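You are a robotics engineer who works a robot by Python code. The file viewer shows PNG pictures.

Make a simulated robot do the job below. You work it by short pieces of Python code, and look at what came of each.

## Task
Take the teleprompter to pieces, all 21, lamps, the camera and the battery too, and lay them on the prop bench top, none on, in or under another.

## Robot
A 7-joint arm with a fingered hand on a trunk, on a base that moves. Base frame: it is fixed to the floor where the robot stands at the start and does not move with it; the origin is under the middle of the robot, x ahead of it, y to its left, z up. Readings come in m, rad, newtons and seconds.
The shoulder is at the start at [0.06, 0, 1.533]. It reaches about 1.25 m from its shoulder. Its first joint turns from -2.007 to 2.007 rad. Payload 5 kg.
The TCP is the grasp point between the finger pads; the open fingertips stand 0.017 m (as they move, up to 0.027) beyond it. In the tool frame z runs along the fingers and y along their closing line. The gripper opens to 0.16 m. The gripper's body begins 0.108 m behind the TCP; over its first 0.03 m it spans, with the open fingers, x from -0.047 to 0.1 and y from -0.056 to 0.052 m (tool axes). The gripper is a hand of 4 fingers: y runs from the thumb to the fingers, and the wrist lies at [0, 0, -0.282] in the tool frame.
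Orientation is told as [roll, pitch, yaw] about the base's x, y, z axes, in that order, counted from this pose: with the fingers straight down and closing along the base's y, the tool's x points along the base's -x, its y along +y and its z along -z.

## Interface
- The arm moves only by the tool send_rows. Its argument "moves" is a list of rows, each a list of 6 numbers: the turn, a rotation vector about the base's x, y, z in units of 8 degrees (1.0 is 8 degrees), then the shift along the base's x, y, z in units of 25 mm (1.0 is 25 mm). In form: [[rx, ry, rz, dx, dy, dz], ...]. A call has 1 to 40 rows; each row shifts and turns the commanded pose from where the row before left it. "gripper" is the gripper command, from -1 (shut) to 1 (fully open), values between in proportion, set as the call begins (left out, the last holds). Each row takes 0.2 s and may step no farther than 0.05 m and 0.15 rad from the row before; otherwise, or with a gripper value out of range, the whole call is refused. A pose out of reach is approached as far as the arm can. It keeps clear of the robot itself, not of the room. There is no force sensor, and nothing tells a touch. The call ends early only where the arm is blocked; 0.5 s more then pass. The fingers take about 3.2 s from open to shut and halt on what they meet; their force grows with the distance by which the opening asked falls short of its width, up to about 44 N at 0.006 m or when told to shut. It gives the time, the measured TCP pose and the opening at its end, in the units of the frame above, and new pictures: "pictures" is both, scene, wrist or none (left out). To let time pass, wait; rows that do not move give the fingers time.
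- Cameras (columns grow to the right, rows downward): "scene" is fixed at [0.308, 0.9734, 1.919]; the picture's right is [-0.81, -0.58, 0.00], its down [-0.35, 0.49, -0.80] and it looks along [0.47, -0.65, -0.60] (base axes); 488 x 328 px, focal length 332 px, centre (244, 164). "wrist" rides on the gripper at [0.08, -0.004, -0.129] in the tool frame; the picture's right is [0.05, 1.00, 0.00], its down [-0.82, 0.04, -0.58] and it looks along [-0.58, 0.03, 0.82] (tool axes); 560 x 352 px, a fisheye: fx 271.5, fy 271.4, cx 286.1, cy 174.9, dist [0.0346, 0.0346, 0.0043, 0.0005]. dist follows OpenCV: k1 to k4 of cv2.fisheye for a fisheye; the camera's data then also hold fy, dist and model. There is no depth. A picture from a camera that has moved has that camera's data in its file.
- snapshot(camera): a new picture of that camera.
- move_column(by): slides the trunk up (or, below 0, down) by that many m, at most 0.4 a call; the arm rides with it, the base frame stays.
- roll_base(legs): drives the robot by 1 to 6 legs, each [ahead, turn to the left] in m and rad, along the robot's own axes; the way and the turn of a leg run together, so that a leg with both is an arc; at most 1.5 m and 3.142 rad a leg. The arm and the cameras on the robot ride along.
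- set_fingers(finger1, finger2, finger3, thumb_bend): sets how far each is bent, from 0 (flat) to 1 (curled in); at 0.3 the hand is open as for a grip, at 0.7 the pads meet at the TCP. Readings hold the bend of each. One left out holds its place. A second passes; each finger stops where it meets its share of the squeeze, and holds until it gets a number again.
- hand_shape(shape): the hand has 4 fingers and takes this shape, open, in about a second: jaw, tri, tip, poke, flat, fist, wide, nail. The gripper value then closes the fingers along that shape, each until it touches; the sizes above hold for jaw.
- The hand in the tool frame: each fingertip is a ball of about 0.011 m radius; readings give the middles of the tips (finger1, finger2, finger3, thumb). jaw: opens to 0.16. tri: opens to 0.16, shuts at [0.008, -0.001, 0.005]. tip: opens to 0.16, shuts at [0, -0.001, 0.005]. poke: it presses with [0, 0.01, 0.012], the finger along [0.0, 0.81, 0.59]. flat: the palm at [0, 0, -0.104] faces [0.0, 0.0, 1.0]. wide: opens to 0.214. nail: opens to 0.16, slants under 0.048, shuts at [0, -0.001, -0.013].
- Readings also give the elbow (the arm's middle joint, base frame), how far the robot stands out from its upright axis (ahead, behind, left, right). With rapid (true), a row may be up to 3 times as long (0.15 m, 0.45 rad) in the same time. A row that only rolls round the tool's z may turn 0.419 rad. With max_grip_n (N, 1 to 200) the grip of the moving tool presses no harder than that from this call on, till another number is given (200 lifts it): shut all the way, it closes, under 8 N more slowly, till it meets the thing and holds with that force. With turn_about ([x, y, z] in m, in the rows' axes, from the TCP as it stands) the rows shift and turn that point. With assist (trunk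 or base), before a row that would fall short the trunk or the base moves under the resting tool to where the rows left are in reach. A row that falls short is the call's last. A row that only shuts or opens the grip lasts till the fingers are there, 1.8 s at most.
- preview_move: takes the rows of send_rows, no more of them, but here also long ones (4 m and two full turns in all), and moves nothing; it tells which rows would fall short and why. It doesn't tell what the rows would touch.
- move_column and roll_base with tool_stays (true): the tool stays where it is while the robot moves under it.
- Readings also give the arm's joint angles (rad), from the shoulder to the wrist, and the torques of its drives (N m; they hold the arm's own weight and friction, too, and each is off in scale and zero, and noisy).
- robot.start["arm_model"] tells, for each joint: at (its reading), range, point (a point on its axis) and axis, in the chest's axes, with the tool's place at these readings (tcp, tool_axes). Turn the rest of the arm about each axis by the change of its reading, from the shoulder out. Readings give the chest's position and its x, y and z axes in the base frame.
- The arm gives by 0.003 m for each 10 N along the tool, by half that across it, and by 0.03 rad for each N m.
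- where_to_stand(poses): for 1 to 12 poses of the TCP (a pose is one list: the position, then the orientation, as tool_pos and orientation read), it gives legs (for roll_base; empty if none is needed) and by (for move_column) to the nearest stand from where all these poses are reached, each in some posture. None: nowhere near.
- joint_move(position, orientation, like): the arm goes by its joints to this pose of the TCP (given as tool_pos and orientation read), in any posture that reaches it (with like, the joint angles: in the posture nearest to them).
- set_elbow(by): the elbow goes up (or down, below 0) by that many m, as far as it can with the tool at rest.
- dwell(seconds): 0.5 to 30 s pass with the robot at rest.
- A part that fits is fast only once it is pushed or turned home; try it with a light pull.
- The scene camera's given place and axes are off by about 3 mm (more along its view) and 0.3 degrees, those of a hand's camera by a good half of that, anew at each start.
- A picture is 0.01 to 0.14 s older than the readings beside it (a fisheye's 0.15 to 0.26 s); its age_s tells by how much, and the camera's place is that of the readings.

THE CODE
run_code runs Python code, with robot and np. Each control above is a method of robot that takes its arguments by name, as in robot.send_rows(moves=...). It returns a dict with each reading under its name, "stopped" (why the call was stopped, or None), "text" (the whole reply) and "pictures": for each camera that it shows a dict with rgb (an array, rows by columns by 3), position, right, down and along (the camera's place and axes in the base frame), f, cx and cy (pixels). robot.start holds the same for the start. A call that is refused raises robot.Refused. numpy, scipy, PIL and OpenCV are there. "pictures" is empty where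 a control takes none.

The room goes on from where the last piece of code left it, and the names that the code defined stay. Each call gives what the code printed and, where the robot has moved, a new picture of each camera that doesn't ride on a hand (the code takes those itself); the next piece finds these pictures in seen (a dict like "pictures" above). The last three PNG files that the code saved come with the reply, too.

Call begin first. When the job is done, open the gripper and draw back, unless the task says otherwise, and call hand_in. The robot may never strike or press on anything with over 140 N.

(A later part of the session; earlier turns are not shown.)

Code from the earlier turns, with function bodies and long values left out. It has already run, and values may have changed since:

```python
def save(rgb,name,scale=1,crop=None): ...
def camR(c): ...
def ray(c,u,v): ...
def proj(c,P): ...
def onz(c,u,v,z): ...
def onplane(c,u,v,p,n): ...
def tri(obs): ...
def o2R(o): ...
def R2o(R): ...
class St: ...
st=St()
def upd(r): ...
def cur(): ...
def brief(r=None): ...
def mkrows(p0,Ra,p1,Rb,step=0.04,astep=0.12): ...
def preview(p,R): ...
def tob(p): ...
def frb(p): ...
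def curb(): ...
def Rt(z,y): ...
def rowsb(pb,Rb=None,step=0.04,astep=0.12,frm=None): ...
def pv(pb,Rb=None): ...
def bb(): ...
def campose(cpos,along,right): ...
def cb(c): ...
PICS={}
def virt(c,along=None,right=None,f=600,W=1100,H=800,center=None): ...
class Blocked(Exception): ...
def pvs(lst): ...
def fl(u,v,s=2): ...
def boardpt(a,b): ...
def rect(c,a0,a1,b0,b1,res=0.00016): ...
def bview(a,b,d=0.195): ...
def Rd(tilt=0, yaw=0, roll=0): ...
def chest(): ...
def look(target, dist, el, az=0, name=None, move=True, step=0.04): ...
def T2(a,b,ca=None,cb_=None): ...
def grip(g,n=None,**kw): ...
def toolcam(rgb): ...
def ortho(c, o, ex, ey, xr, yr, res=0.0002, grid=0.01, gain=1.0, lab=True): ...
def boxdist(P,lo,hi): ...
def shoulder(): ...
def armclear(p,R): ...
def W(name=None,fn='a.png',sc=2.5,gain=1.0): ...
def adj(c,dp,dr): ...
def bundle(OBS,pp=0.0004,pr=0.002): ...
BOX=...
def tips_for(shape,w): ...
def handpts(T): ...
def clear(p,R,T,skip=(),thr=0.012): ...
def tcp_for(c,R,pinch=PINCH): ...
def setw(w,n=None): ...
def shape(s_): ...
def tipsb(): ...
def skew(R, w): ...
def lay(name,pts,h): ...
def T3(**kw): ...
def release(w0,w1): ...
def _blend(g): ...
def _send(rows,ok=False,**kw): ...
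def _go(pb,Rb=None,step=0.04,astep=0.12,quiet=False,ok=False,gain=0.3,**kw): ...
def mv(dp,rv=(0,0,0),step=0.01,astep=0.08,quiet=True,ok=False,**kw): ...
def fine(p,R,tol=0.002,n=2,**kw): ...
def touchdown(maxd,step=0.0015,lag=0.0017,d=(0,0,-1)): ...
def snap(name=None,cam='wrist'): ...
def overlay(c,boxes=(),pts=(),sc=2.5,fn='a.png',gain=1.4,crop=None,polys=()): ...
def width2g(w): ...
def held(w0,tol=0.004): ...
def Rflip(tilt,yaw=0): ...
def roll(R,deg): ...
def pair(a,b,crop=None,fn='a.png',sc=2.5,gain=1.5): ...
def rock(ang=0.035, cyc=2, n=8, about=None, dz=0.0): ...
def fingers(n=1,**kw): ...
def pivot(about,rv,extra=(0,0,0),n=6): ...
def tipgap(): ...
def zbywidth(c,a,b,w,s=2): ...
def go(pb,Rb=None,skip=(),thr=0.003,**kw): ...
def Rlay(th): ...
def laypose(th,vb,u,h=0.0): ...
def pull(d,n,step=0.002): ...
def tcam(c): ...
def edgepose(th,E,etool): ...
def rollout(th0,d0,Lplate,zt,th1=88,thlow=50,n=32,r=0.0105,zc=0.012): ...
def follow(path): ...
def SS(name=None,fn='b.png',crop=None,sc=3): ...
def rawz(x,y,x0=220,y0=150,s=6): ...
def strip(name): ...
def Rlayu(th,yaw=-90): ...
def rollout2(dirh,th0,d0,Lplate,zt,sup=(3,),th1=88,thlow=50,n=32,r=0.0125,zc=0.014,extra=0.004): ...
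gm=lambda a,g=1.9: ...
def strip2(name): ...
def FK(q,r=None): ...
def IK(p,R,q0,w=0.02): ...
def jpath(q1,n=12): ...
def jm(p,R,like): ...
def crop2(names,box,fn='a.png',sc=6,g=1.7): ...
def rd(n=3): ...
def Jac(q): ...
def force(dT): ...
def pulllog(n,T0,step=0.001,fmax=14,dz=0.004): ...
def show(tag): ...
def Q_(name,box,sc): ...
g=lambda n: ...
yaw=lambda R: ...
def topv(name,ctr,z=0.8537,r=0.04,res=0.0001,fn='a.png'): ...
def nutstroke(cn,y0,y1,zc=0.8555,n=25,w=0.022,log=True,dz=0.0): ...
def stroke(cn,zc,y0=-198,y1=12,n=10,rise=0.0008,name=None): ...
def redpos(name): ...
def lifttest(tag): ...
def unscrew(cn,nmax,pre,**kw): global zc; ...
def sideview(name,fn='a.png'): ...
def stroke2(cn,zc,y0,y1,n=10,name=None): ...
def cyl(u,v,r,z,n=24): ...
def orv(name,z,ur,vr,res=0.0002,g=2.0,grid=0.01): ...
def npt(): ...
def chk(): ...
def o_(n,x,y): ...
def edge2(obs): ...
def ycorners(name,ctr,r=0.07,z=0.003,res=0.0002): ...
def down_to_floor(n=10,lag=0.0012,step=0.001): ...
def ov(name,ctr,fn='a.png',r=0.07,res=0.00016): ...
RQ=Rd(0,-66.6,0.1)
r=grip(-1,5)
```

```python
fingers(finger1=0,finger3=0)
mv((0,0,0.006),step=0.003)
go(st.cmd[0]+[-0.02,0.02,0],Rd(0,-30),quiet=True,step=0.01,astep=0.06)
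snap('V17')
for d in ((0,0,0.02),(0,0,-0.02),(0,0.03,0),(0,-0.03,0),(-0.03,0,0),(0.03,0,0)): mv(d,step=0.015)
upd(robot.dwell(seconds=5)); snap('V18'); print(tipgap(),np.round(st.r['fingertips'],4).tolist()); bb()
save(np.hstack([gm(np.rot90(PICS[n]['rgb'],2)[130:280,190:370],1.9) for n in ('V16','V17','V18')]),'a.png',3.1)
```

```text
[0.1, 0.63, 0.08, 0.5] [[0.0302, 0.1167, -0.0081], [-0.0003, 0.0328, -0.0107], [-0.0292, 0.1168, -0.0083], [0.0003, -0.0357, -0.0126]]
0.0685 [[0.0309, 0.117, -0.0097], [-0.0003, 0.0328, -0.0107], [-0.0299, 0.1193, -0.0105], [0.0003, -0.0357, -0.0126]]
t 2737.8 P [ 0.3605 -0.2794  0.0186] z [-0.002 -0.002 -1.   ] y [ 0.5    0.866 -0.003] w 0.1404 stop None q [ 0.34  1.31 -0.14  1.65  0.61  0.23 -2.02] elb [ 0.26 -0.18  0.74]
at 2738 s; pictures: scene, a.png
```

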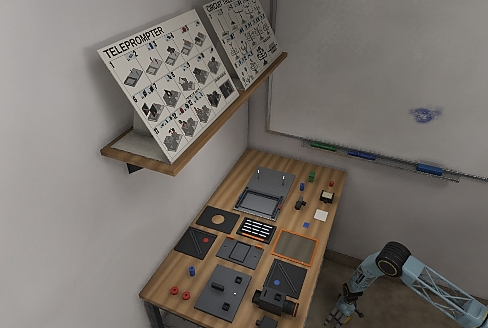

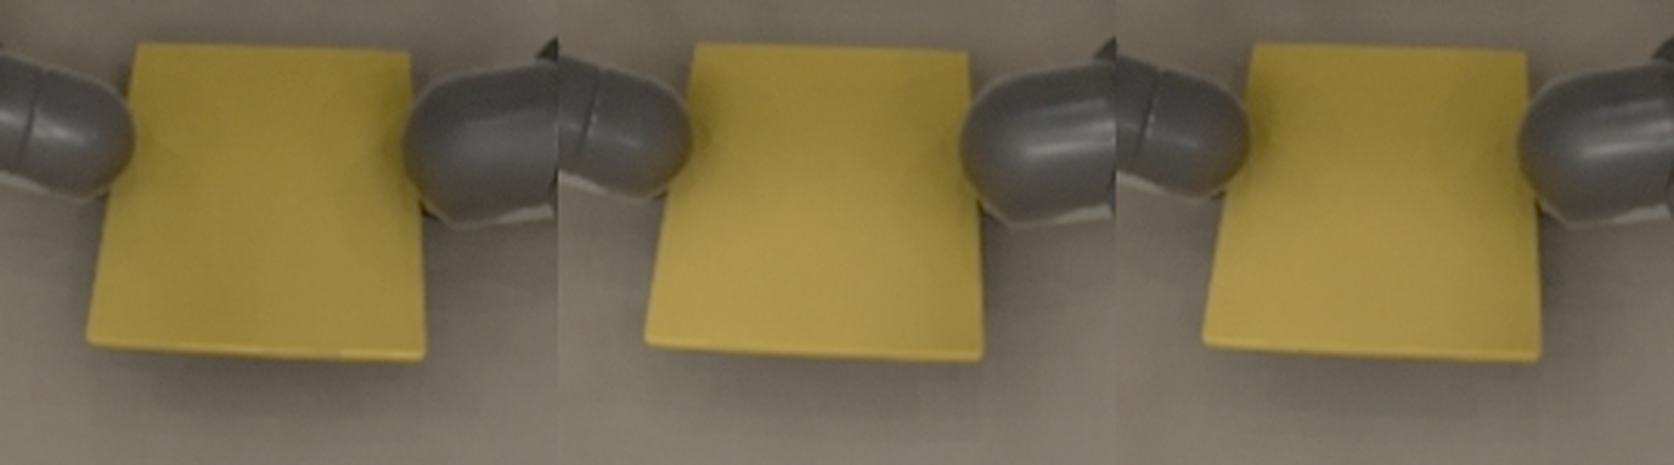

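```python
g0=tipgap()
print(pvs([((0.36,-0.26,0.15),Rd(0,-10)),((0.35,-0.18,0.35),Rd(0,0)),((0.35,-0.15,0.52),Rd(0,0))]))
go((0.36,-0.26,0.15),Rd(0,-10),quiet=True,step=0.015); chk()
go((0.35,-0.18,0.35),Rd(0,0),quiet=True,step=0.02); chk()
go((0.35,-0.15,0.52),Rd(0,0),quiet=True,step=0.02); chk(); bb()
r=upd(robot.move_column(by=0.4)); st.cmd=curb(); chk(); bb(); print(r['chest position'],r['stopped'])
W('V19','a.png',2.5,1.6)
```

```text
5 every row is in reach
t 2745.2 P [ 0.3494 -0.1487  0.5212] z [-0.001 -0.001 -1.   ] y [-0.003  1.    -0.001] w 0.1404 stop None q [-0.06  0.39 -0.38  2.01  0.2   0.78 -2.  ] elb [ 0.02 -0.01  1.1 ]
t 2750.6 P [ 0.3496 -0.1506  0.9203] z [-0.001 -0.001 -1.   ] y [-0.003  1.    -0.001] w 0.1404 stop None q [-0.08  0.39 -0.4   2.01  0.21  0.78 -2.02] elb [ 0.02 -0.01  1.5 ]
[-0.2521, -0.0644, 1.0526] None
at 2751 s; pictures: scene, a.png
```

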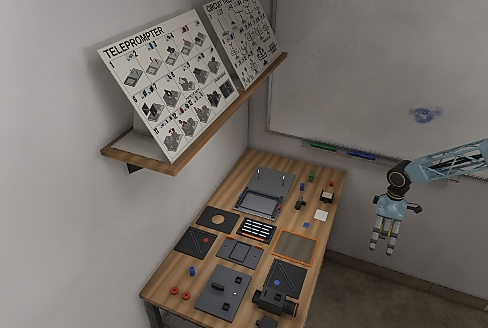

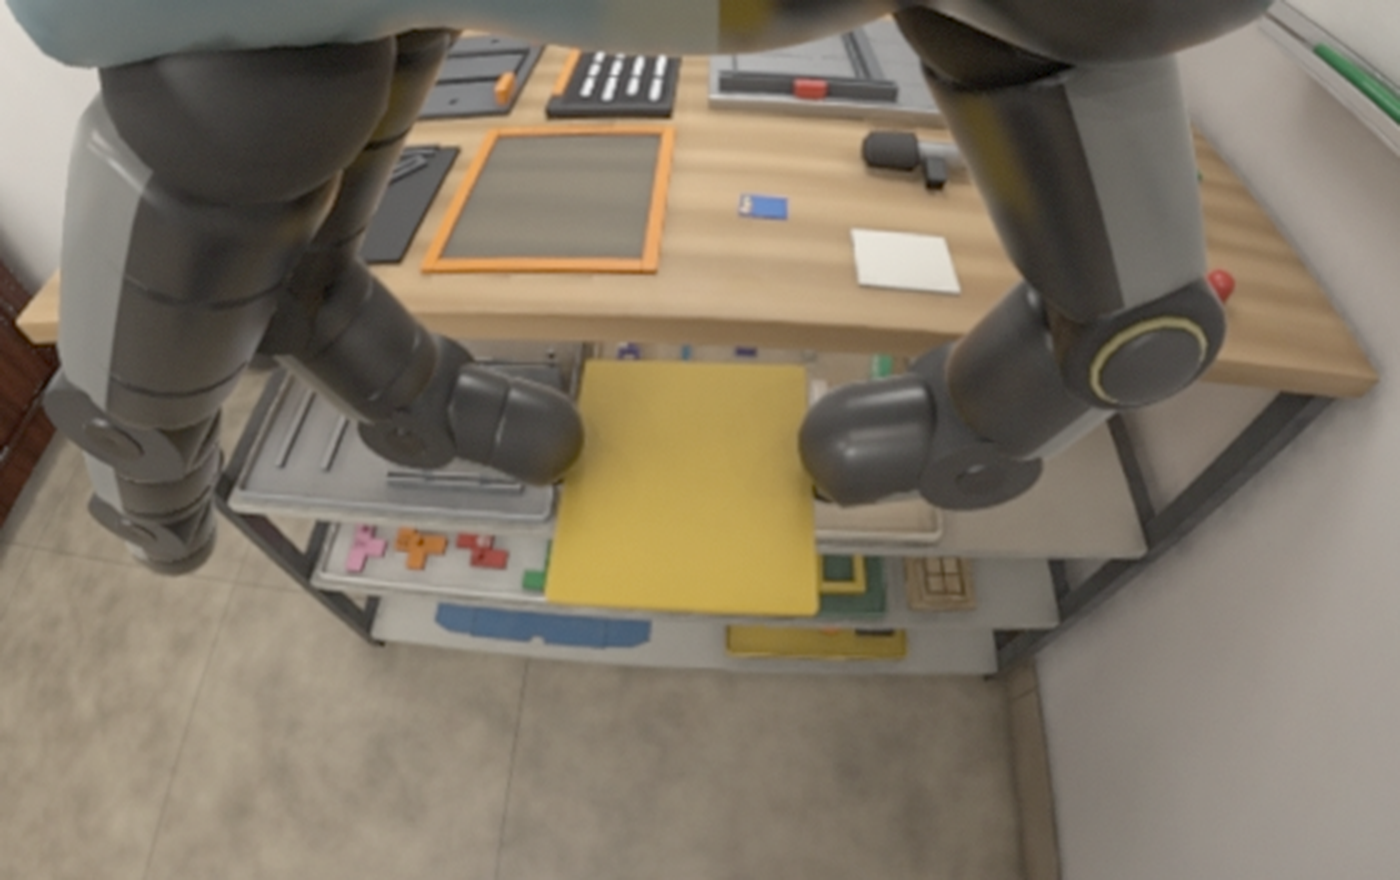

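```python
print(pvs([((0.64,-0.17,0.90),Rd(0,0))]))
go((0.64,-0.17,0.90),Rd(0,0),quiet=True,step=0.02); chk(); bb()
r=upd(robot.roll_base(legs=[[0.39,0]],tool_stays=True)); st.cmd=curb(); bb(); print(r['robot x, y, heading'],r['stopped'],r['chest position'],tipgap())
c=W('V20','a.png',2.5,1.6)
overlay(c,boxes=['base','glass_','mic_','white_','card_','tablet_','back_'],fn='a.png',gain=1.6)
```

```text
2 every row is in reach
t 2754.6 P [ 0.6408 -0.1691  0.8993] z [-0.007  0.001 -1.   ] y [0.001 1.    0.001] w 0.1404 stop None q [ 0.03  0.92 -0.32  1.08  0.28  1.18 -1.91] elb [ 0.22 -0.03  1.32]
t 2762.9 P [ 0.6433 -0.1708  0.9   ] z [ 0.    -0.001 -1.   ] y [ 0.     1.    -0.001] w 0.1404 stop None q [-0.04  0.28 -0.43  2.24  0.19  0.66 -2.1 ] elb [ 0.37 -0.02  1.52]
[0.1309, 0.0203, 0.227] None [0.1299, 0.0221, 1.0521] 0.0685
at 2763 s; pictures: scene, a.png
```

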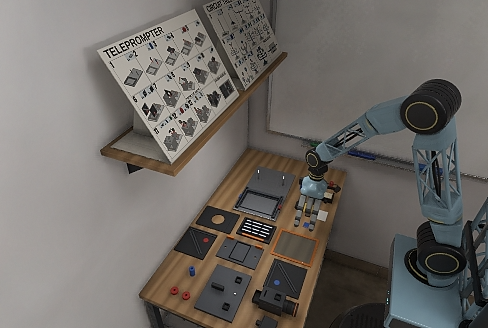

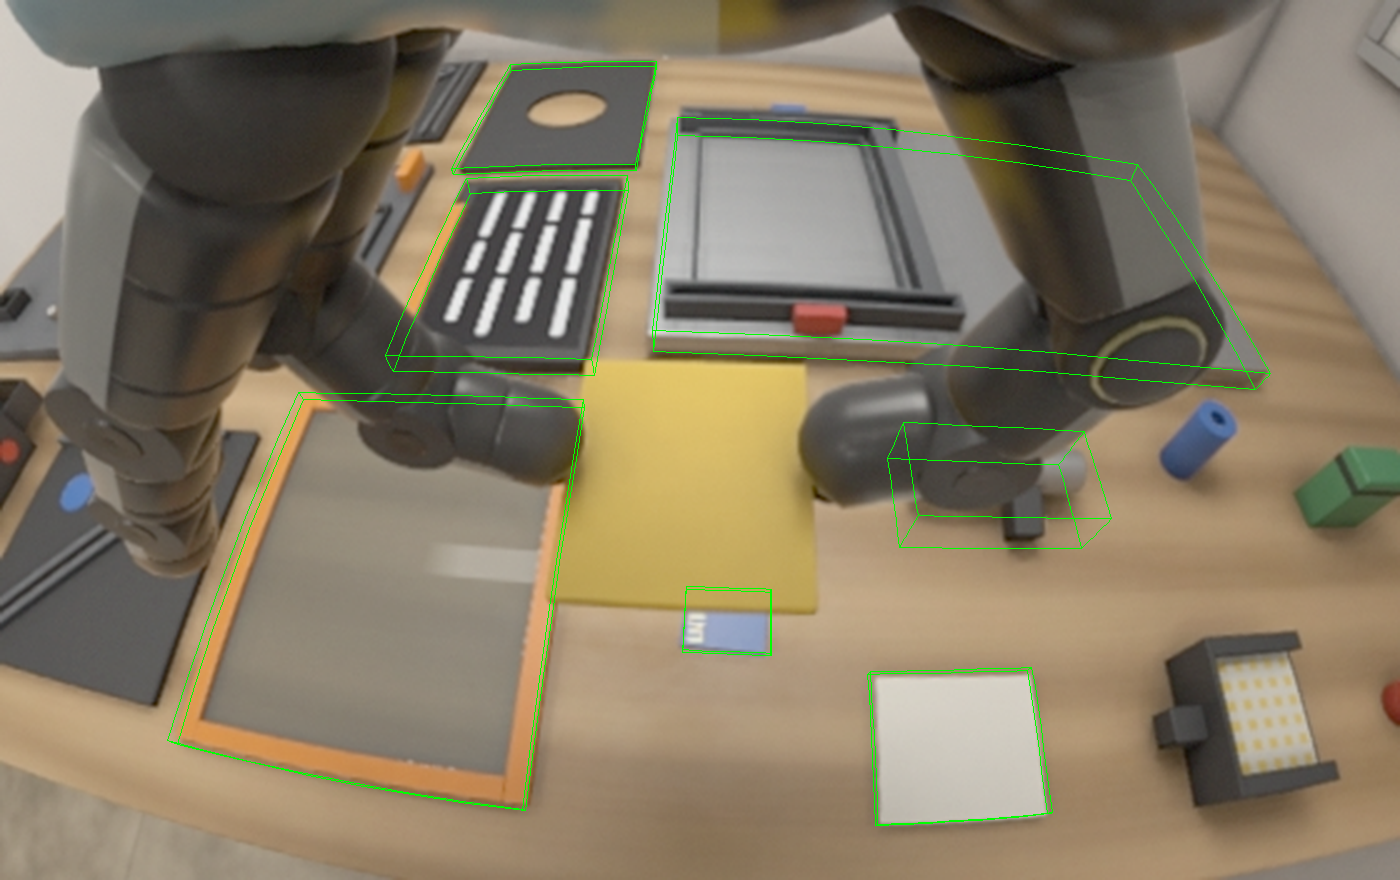

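```python
RL=Rd(0,0,2.0)
print(pvs([((0.85,-0.22,0.87),Rd(0,0)),((1.066,-0.27,0.85),RL),((1.066,-0.28,0.778),RL)]))
print(clear(np.array([1.066,-0.28,0.779]),RL,st.r['fingertips'],thr=0.04,skip=('table',)),armclear(np.array([1.066,-0.28,0.779]),RL))
go((0.85,-0.22,0.87),Rd(0,0),quiet=True,step=0.02); chk()
go((1.066,-0.275,0.85),RL,quiet=True,step=0.02); chk()
fine(np.array([1.066,-0.28,0.795]),RL,step=0.01); chk()
W('V21','a.png',2.5,1.6); print(tipsb().round(4))
```

```text
5 every row is in reach
[('base', 'f1.0', 20.0), ('back_', 'f3.0', 29.3), ('rails', 'f1.0', 29.4)] (0.206, 0.039)
t 2771.5 P [ 1.065  -0.2808  0.7949] z [ 0.002  0.033 -0.999] y [-0.001  0.999  0.033] w 0.1403 stop None q [ 0.21  1.18 -0.29  0.8   0.32  1.21 -2.01] elb [ 0.65 -0.12  1.21]
[[ 1.034  -0.1641  0.8086]
 [ 1.0653 -0.2483  0.8069]
 [ 1.0948 -0.1618  0.8096]
 [ 1.0647 -0.3168  0.8065]]
at 2772 s; pictures: scene, a.png
```

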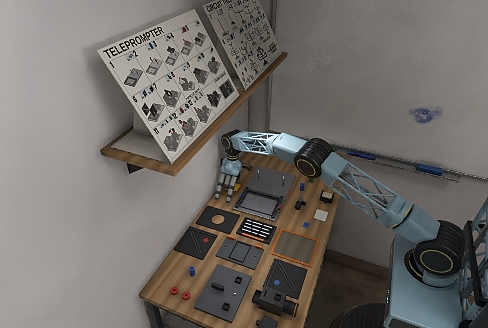

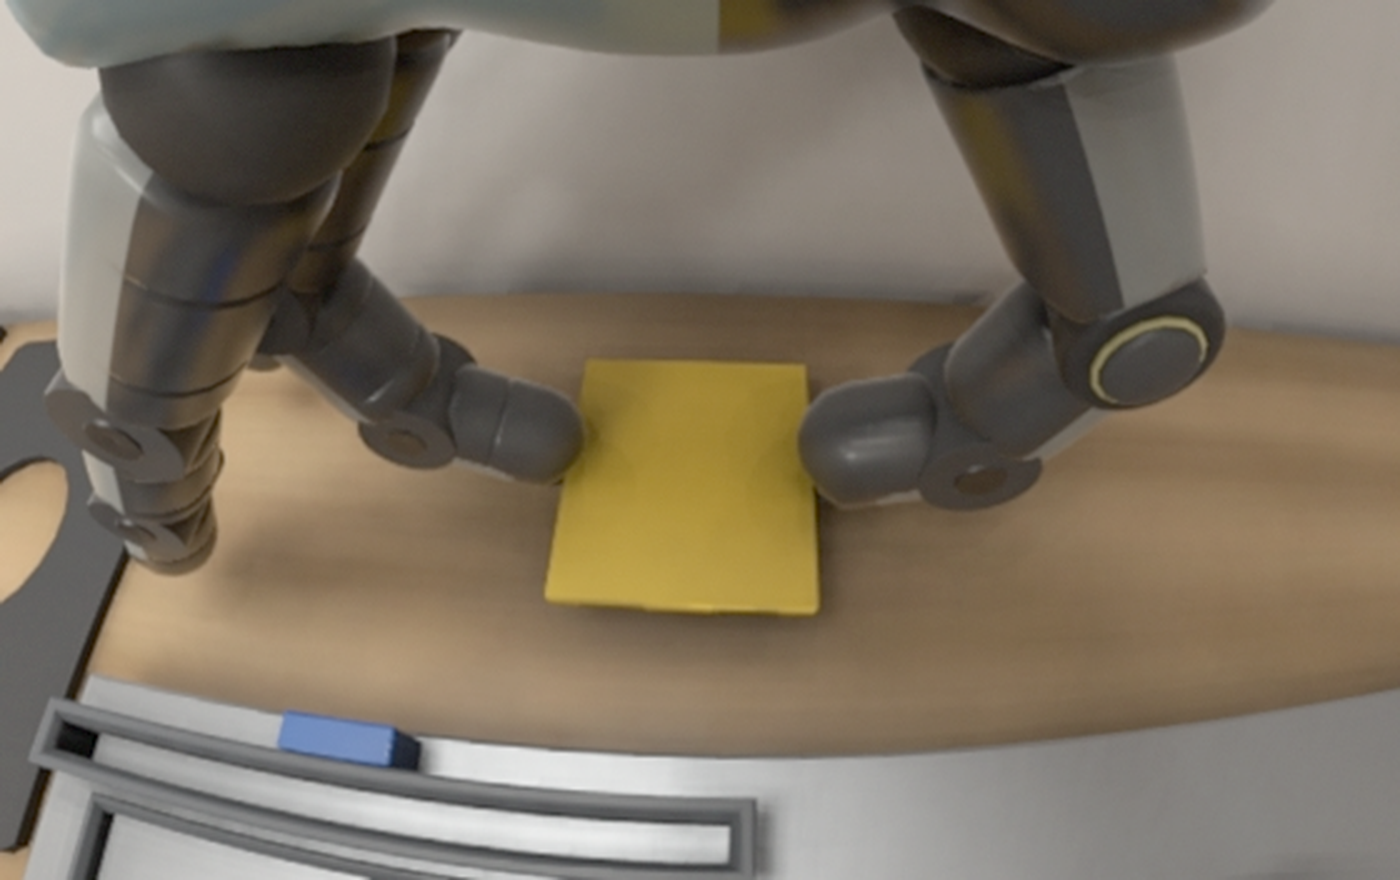

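```python
print(st.r['shape'])
mv((0.003,0,-0.008),step=0.003)
P0,T0=rd(3)
down_to_floor(12,lag=0.0012); print(tipgap(),tipsb().round(4).tolist())
snap('V22')
crop2(['V21','V22'],(170,130,390,290),'a.png',3.8,1.7)
```

```text
fingers
  dn [ 1.0685 -0.2805  0.7866] 0.6 [ 1.1  0.4 -0.8] [0.7984 0.798 ]
  dn [ 1.0685 -0.2805  0.7866] 1.6 [ 0.   0.4 -0.9] [0.7984 0.798 ]
  dn [ 1.0698 -0.2805  0.7859] 1.9 [-1.3  0.9  0.2] [0.7977 0.7973]
  dn [ 1.0688 -0.2807  0.7846] 1.6 [ 0.1 -0.5  0.5] [0.7964 0.796 ]
  dn [ 1.0686 -0.2799  0.7839] 1.9 [ 2.3 -1.  -2.2] [0.7957 0.7953]
0.0685 [[1.0376, -0.1633, 0.7974], [1.0688, -0.2474, 0.7957], [1.0984, -0.1609, 0.7984], [1.0683, -0.316, 0.7953]]
at 2778 s; pictures: scene, a.png
```

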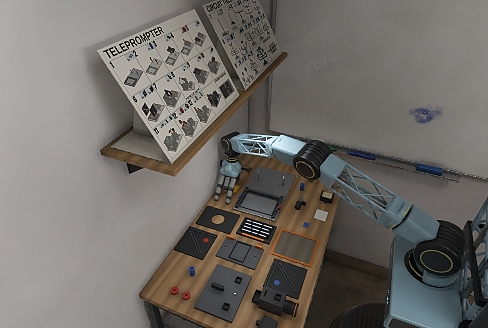

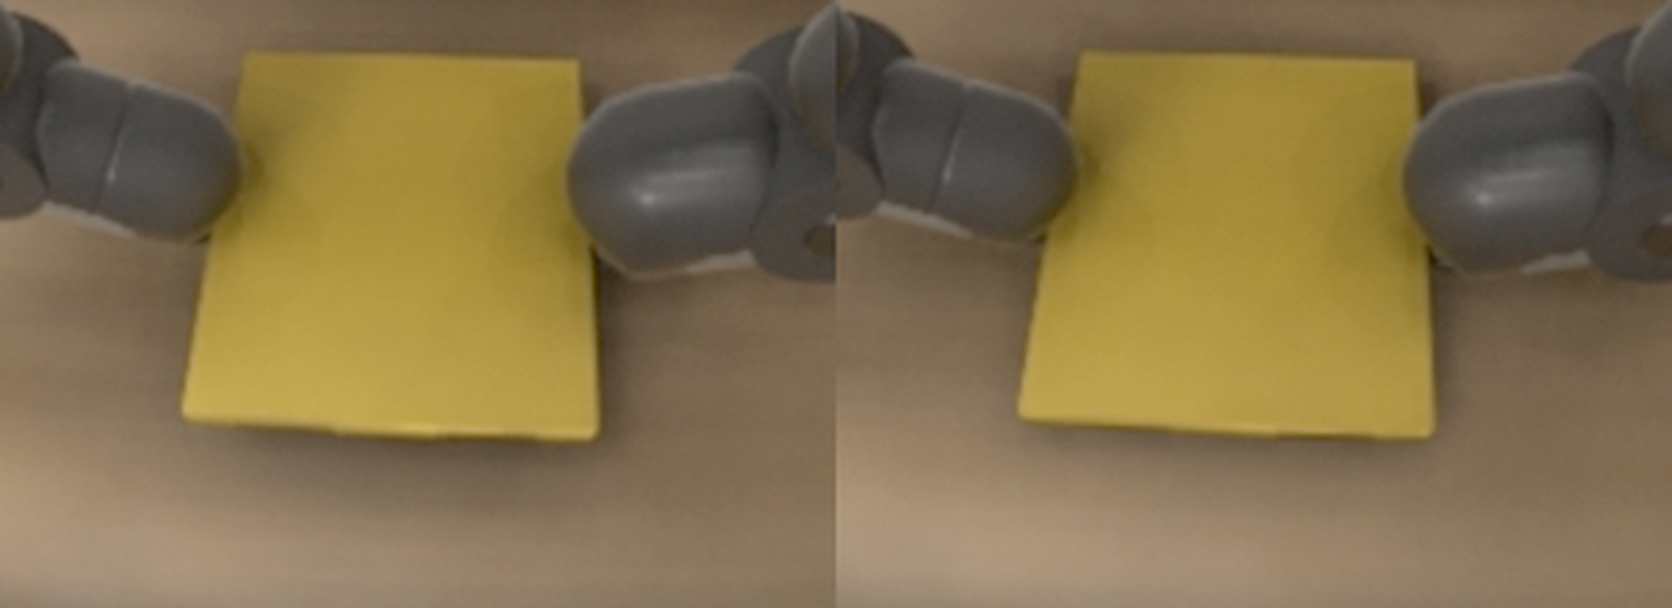

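```python
for i in range(4):
    mv((0,0,-0.0008)); P,T=rd(1); F=force(T-T0); print(P.round(4),round((P[2]-st.cmd[0][2])*1000,1),F,tipsb()[[1,3],2].round(4),tipgap())
    if F[2]<-3.5: break
mv((0,0,0.0008))
rows=[[0,0,0,0,0,0.004/0.025]]*5
r=_send(rows,gripper=2*0.053/0.16-1,max_grip_n=5); print(r['shape'],r['gripper_width'],np.round(r['fingertips'],4).tolist()); bb()
W('V23','a.png',2.5,1.6)
```

```text
[ 1.0683 -0.2811  0.7825] 1.3 [ 1.1 -0.4 -1.2] [0.7943 0.7939] 0.0685
[ 1.0673 -0.2811  0.7805] 0.1 [ 0.3 -1.4 -0. ] [0.7923 0.7919] 0.0685
[ 1.0674 -0.2811  0.7805] 0.9 [ 1.2 -0.2 -0.4] [0.7923 0.7919] 0.0685
[ 1.0675 -0.2811  0.78  ] 1.2 [-0.3  1.3 -0.7] [0.7918 0.7914] 0.0685
nail 0.052 [[0.0299, 0.1237, -0.0144], [-0.0007, 0.037, -0.0075], [-0.03, 0.1253, -0.0149], [-0.0001, -0.0377, -0.0098]]
t 2783.2 P [ 1.0693 -0.2805  0.8002] z [ 0.002  0.033 -0.999] y [-0.001  0.999  0.033] w 0.052 stop None q [ 0.21  1.18 -0.28  0.78  0.31  1.22 -2.  ] elb [ 0.66 -0.12  1.2 ]
at 2784 s; pictures: scene, a.png
```

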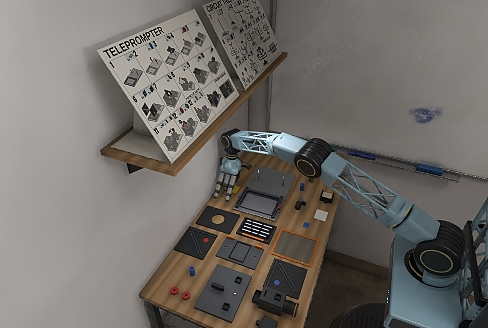

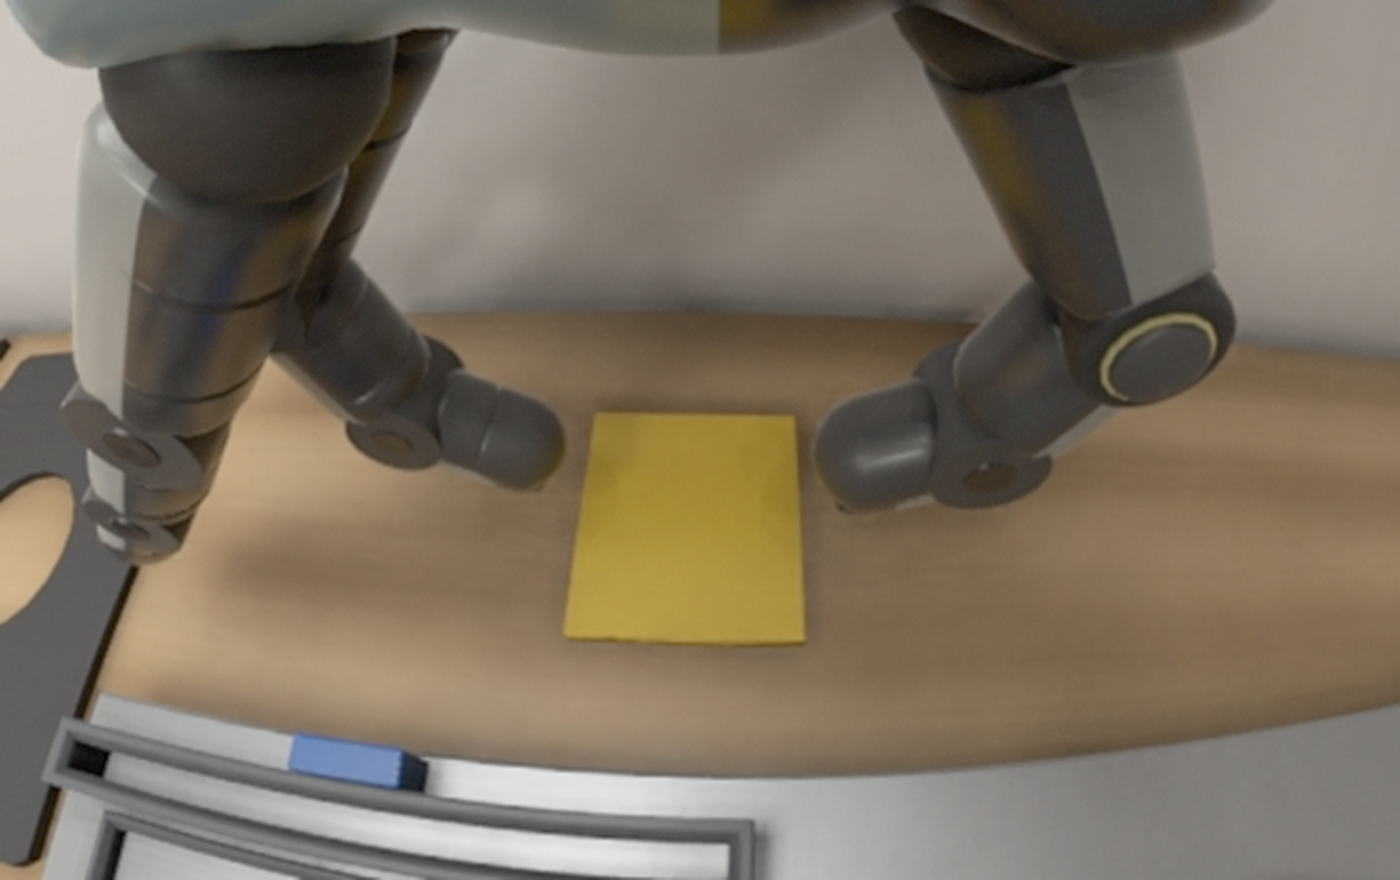

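```python
BOX['yellow_']=((1.035,-0.309,0.782),(1.101,-0.254,0.786))
go((1.04,-0.27,0.90),Rd(0,0),quiet=True,step=0.02)
go((0.85,-0.25,1.0),Rd(0,0),quiet=True)
shape('jaw'); setw(0.16,200)
names=[]
for k,(u,v) in enumerate(((0.70,-0.42),(0.68,-0.15),(0.68,0.08),(0.68,0.28),(0.93,0.25),(0.95,0.0),(0.95,-0.3))):
    go((u,v,1.0),Rd(0,0),quiet=True); snap('Z%d'%k); names.append('Z%d'%k)
save(np.vstack([np.hstack([gm(np.rot90(PICS[n]['rgb'],2)[20:352,110:450],1.5) for n in ns]) for ns in (('Z3','Z2'),('Z1','Z0'))]),'a.png',2.2)
save(np.hstack([gm(np.rot90(PICS[n]['rgb'],2)[20:352,110:450],1.5) for n in ('Z4','Z5','Z6')]),'b.png',1.7)
go((0.62,-0.10,1.05),Rd(0,0),quiet=True); bb()
```

```text
t 2807.0 P [ 0.6196 -0.1003  1.0499] z [ 0.008 -0.004 -1.   ] y [-0.002  1.    -0.004] w 0.1599 stop None q [ 0.24 -0.03  0.03  2.19 -0.    0.97 -1.78] elb [ 0.22 -0.02  1.55]
at 2807 s; pictures: scene, a.png, b.png
```

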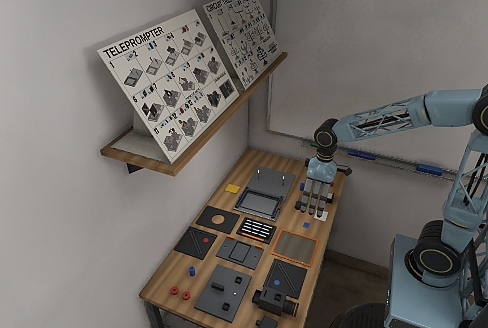

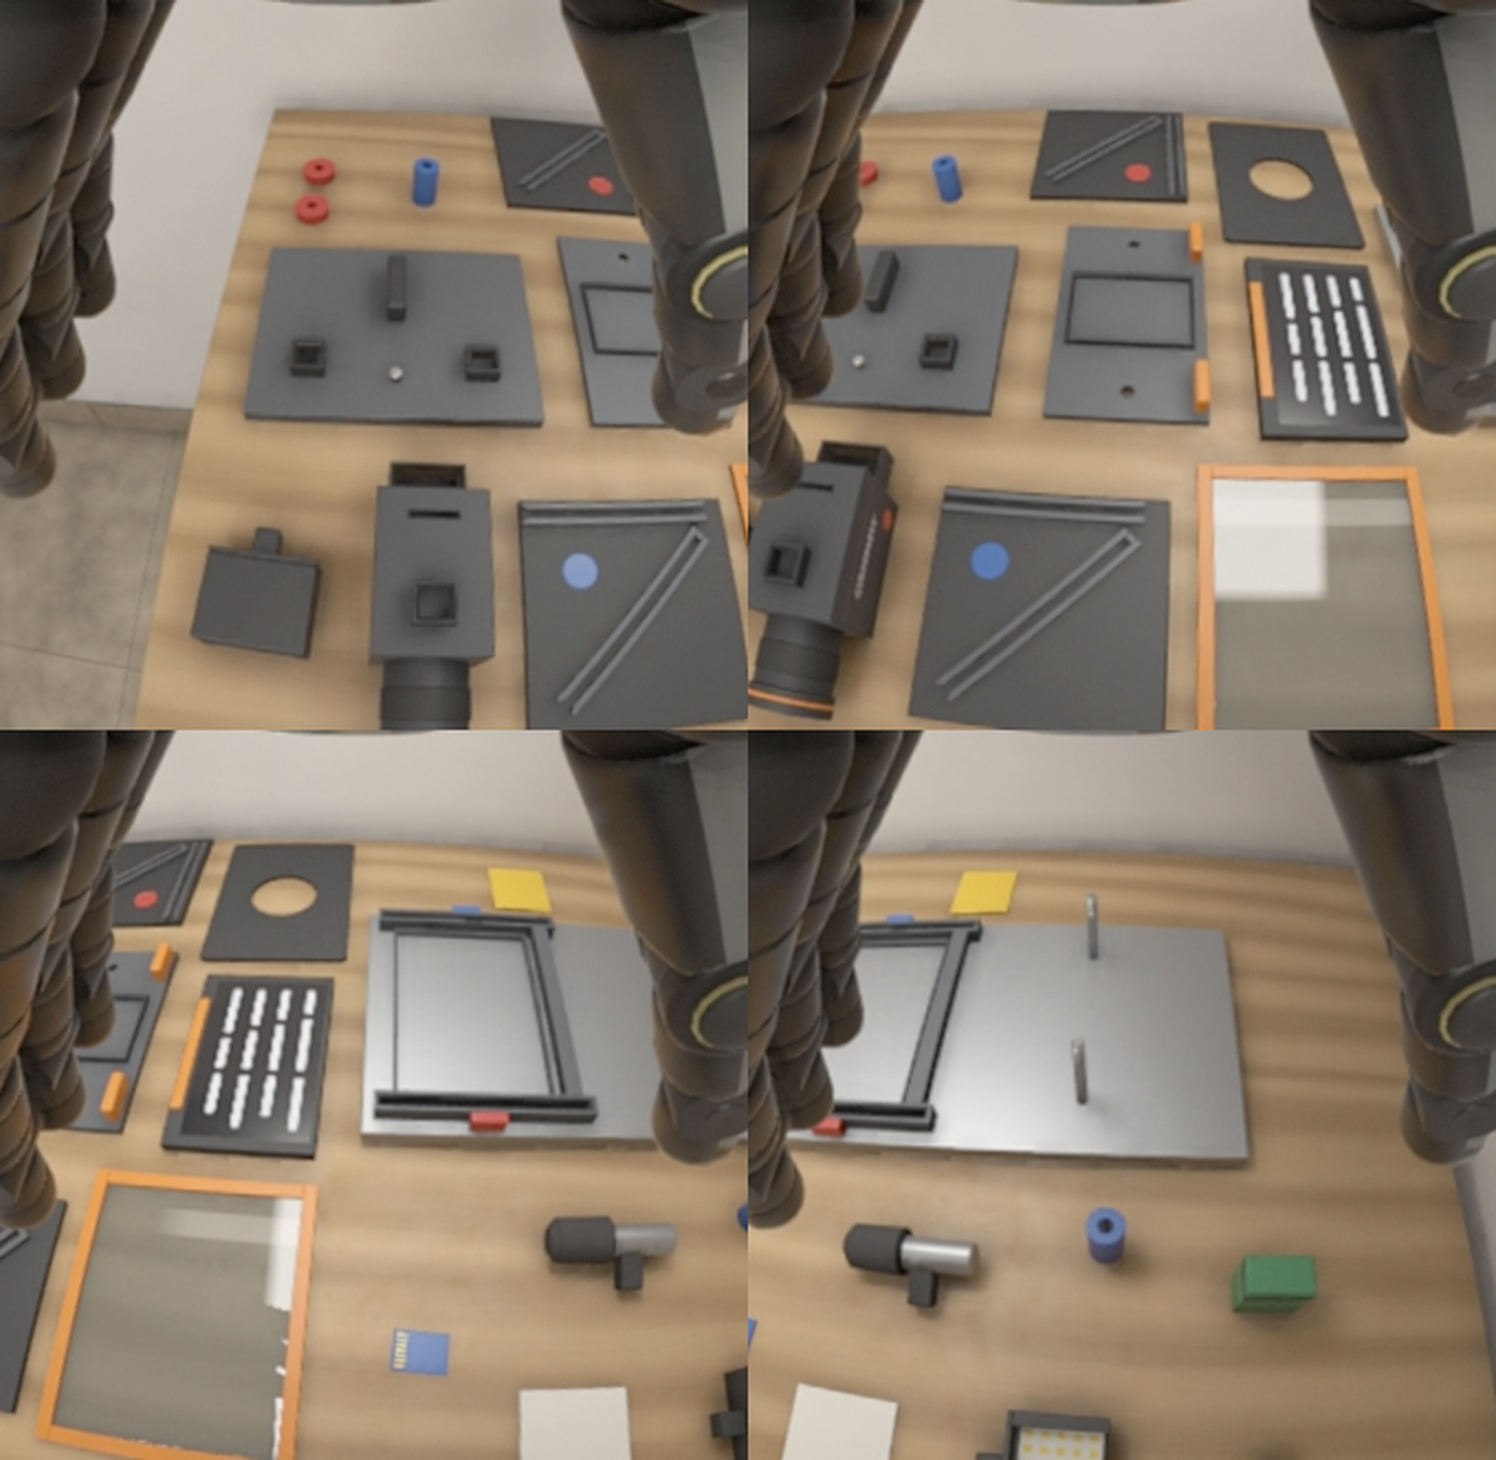

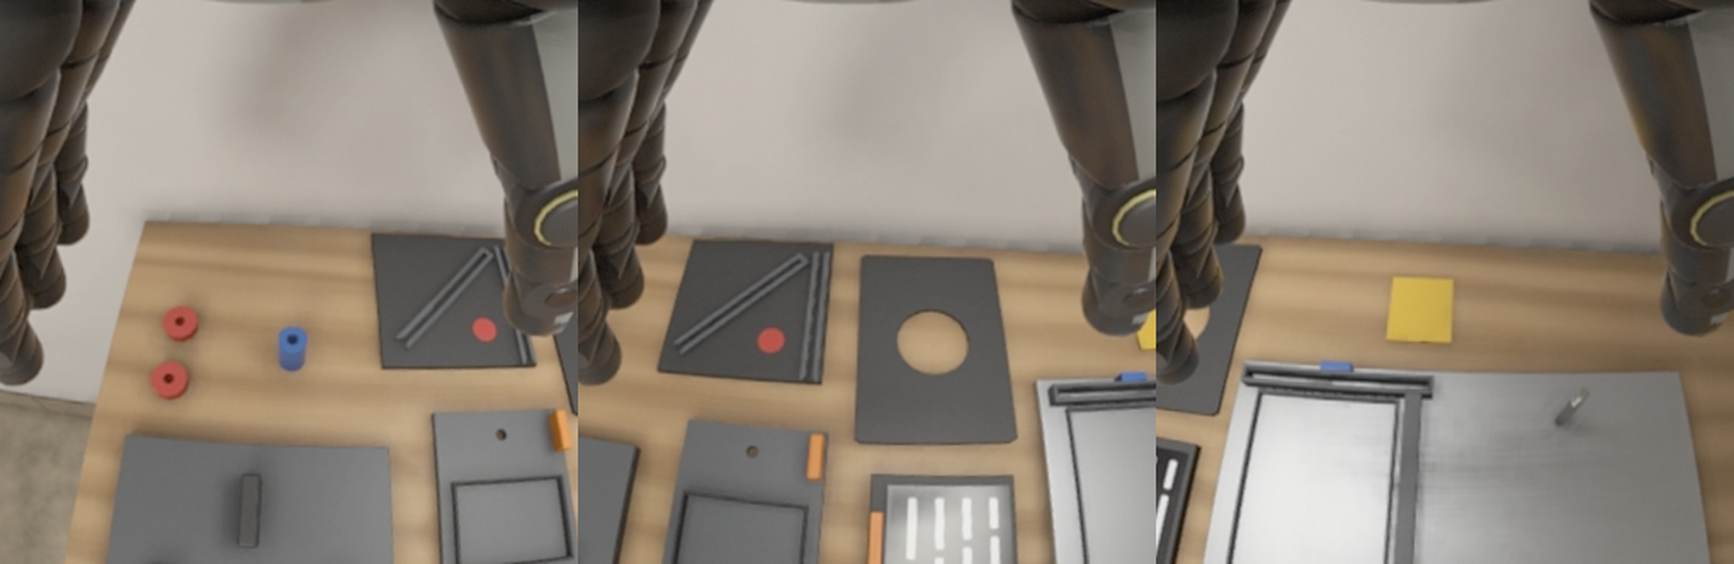

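```python
r=upd(robot.roll_base(legs=[[-0.3,0]])); st.cmd=curb(); bb()
upd(robot.dwell(seconds=3))
SS('sEnd','b.png',(130,140,360,328),6); W('Zend','a.png',2.5,1.5)
```

```text
t 2809.2 P [ 0.3185 -0.1006  1.0507] z [ 0.004 -0.001 -1.   ] y [-0.001  1.    -0.001] w 0.1599 stop None q [ 0.24 -0.02  0.03  2.18  0.    0.98 -1.78] elb [-0.08 -0.01  1.55]
at 2813 s; pictures: scene, b.png, a.png
```

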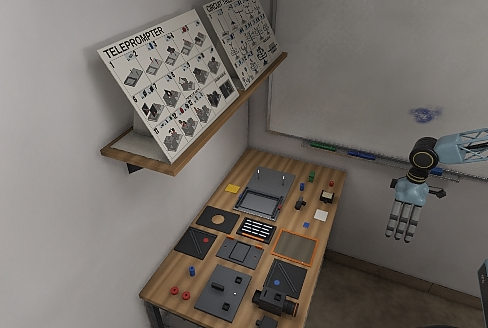

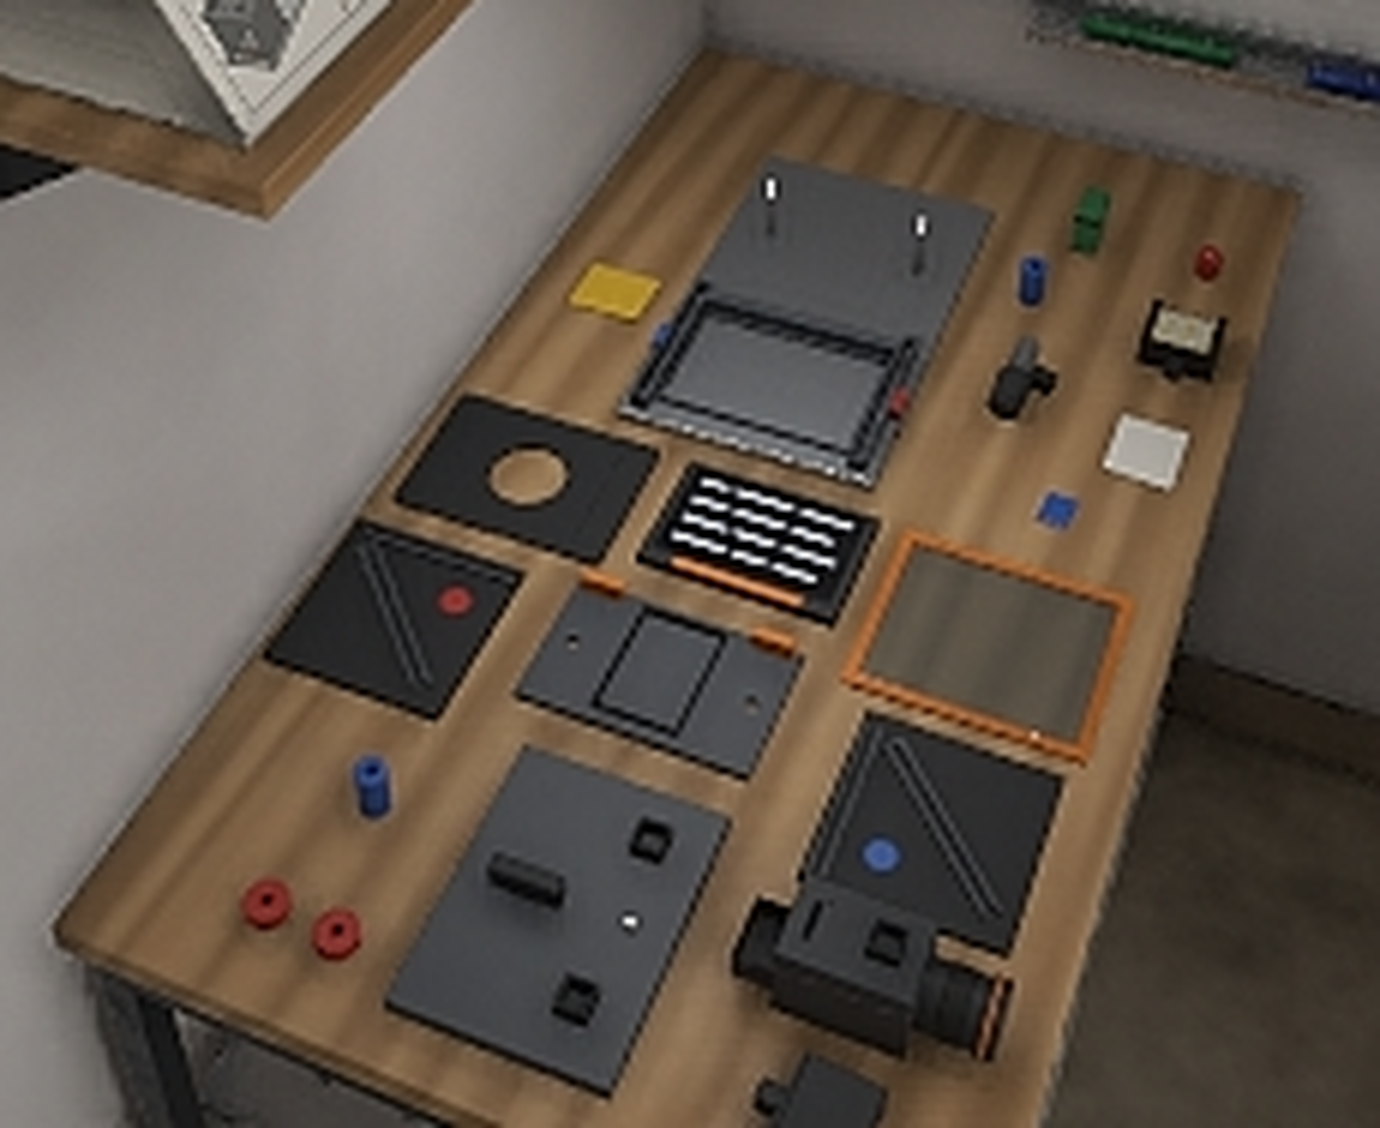

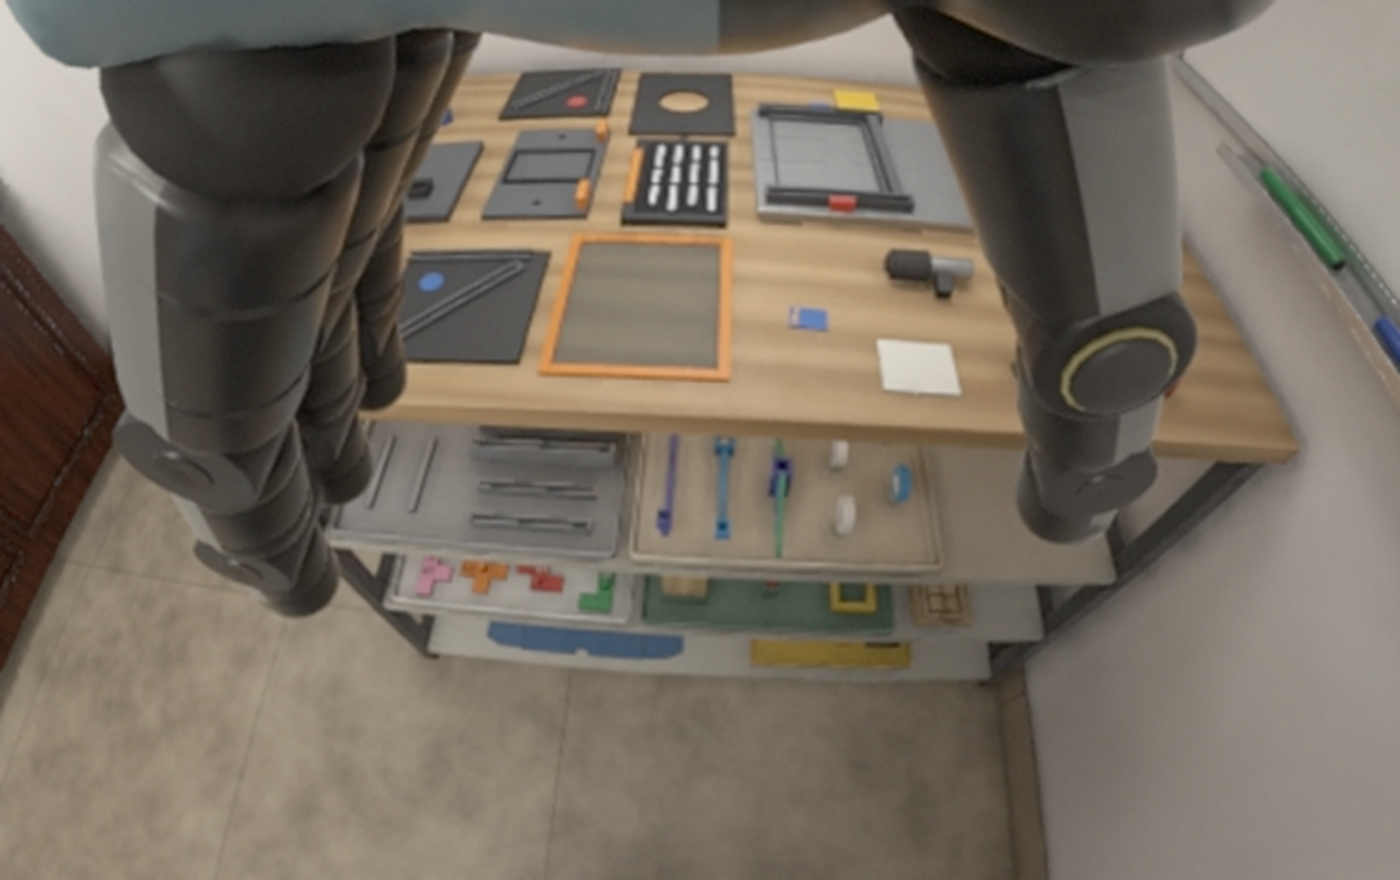

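Request:
hand_in()

```text
Handed in.
```

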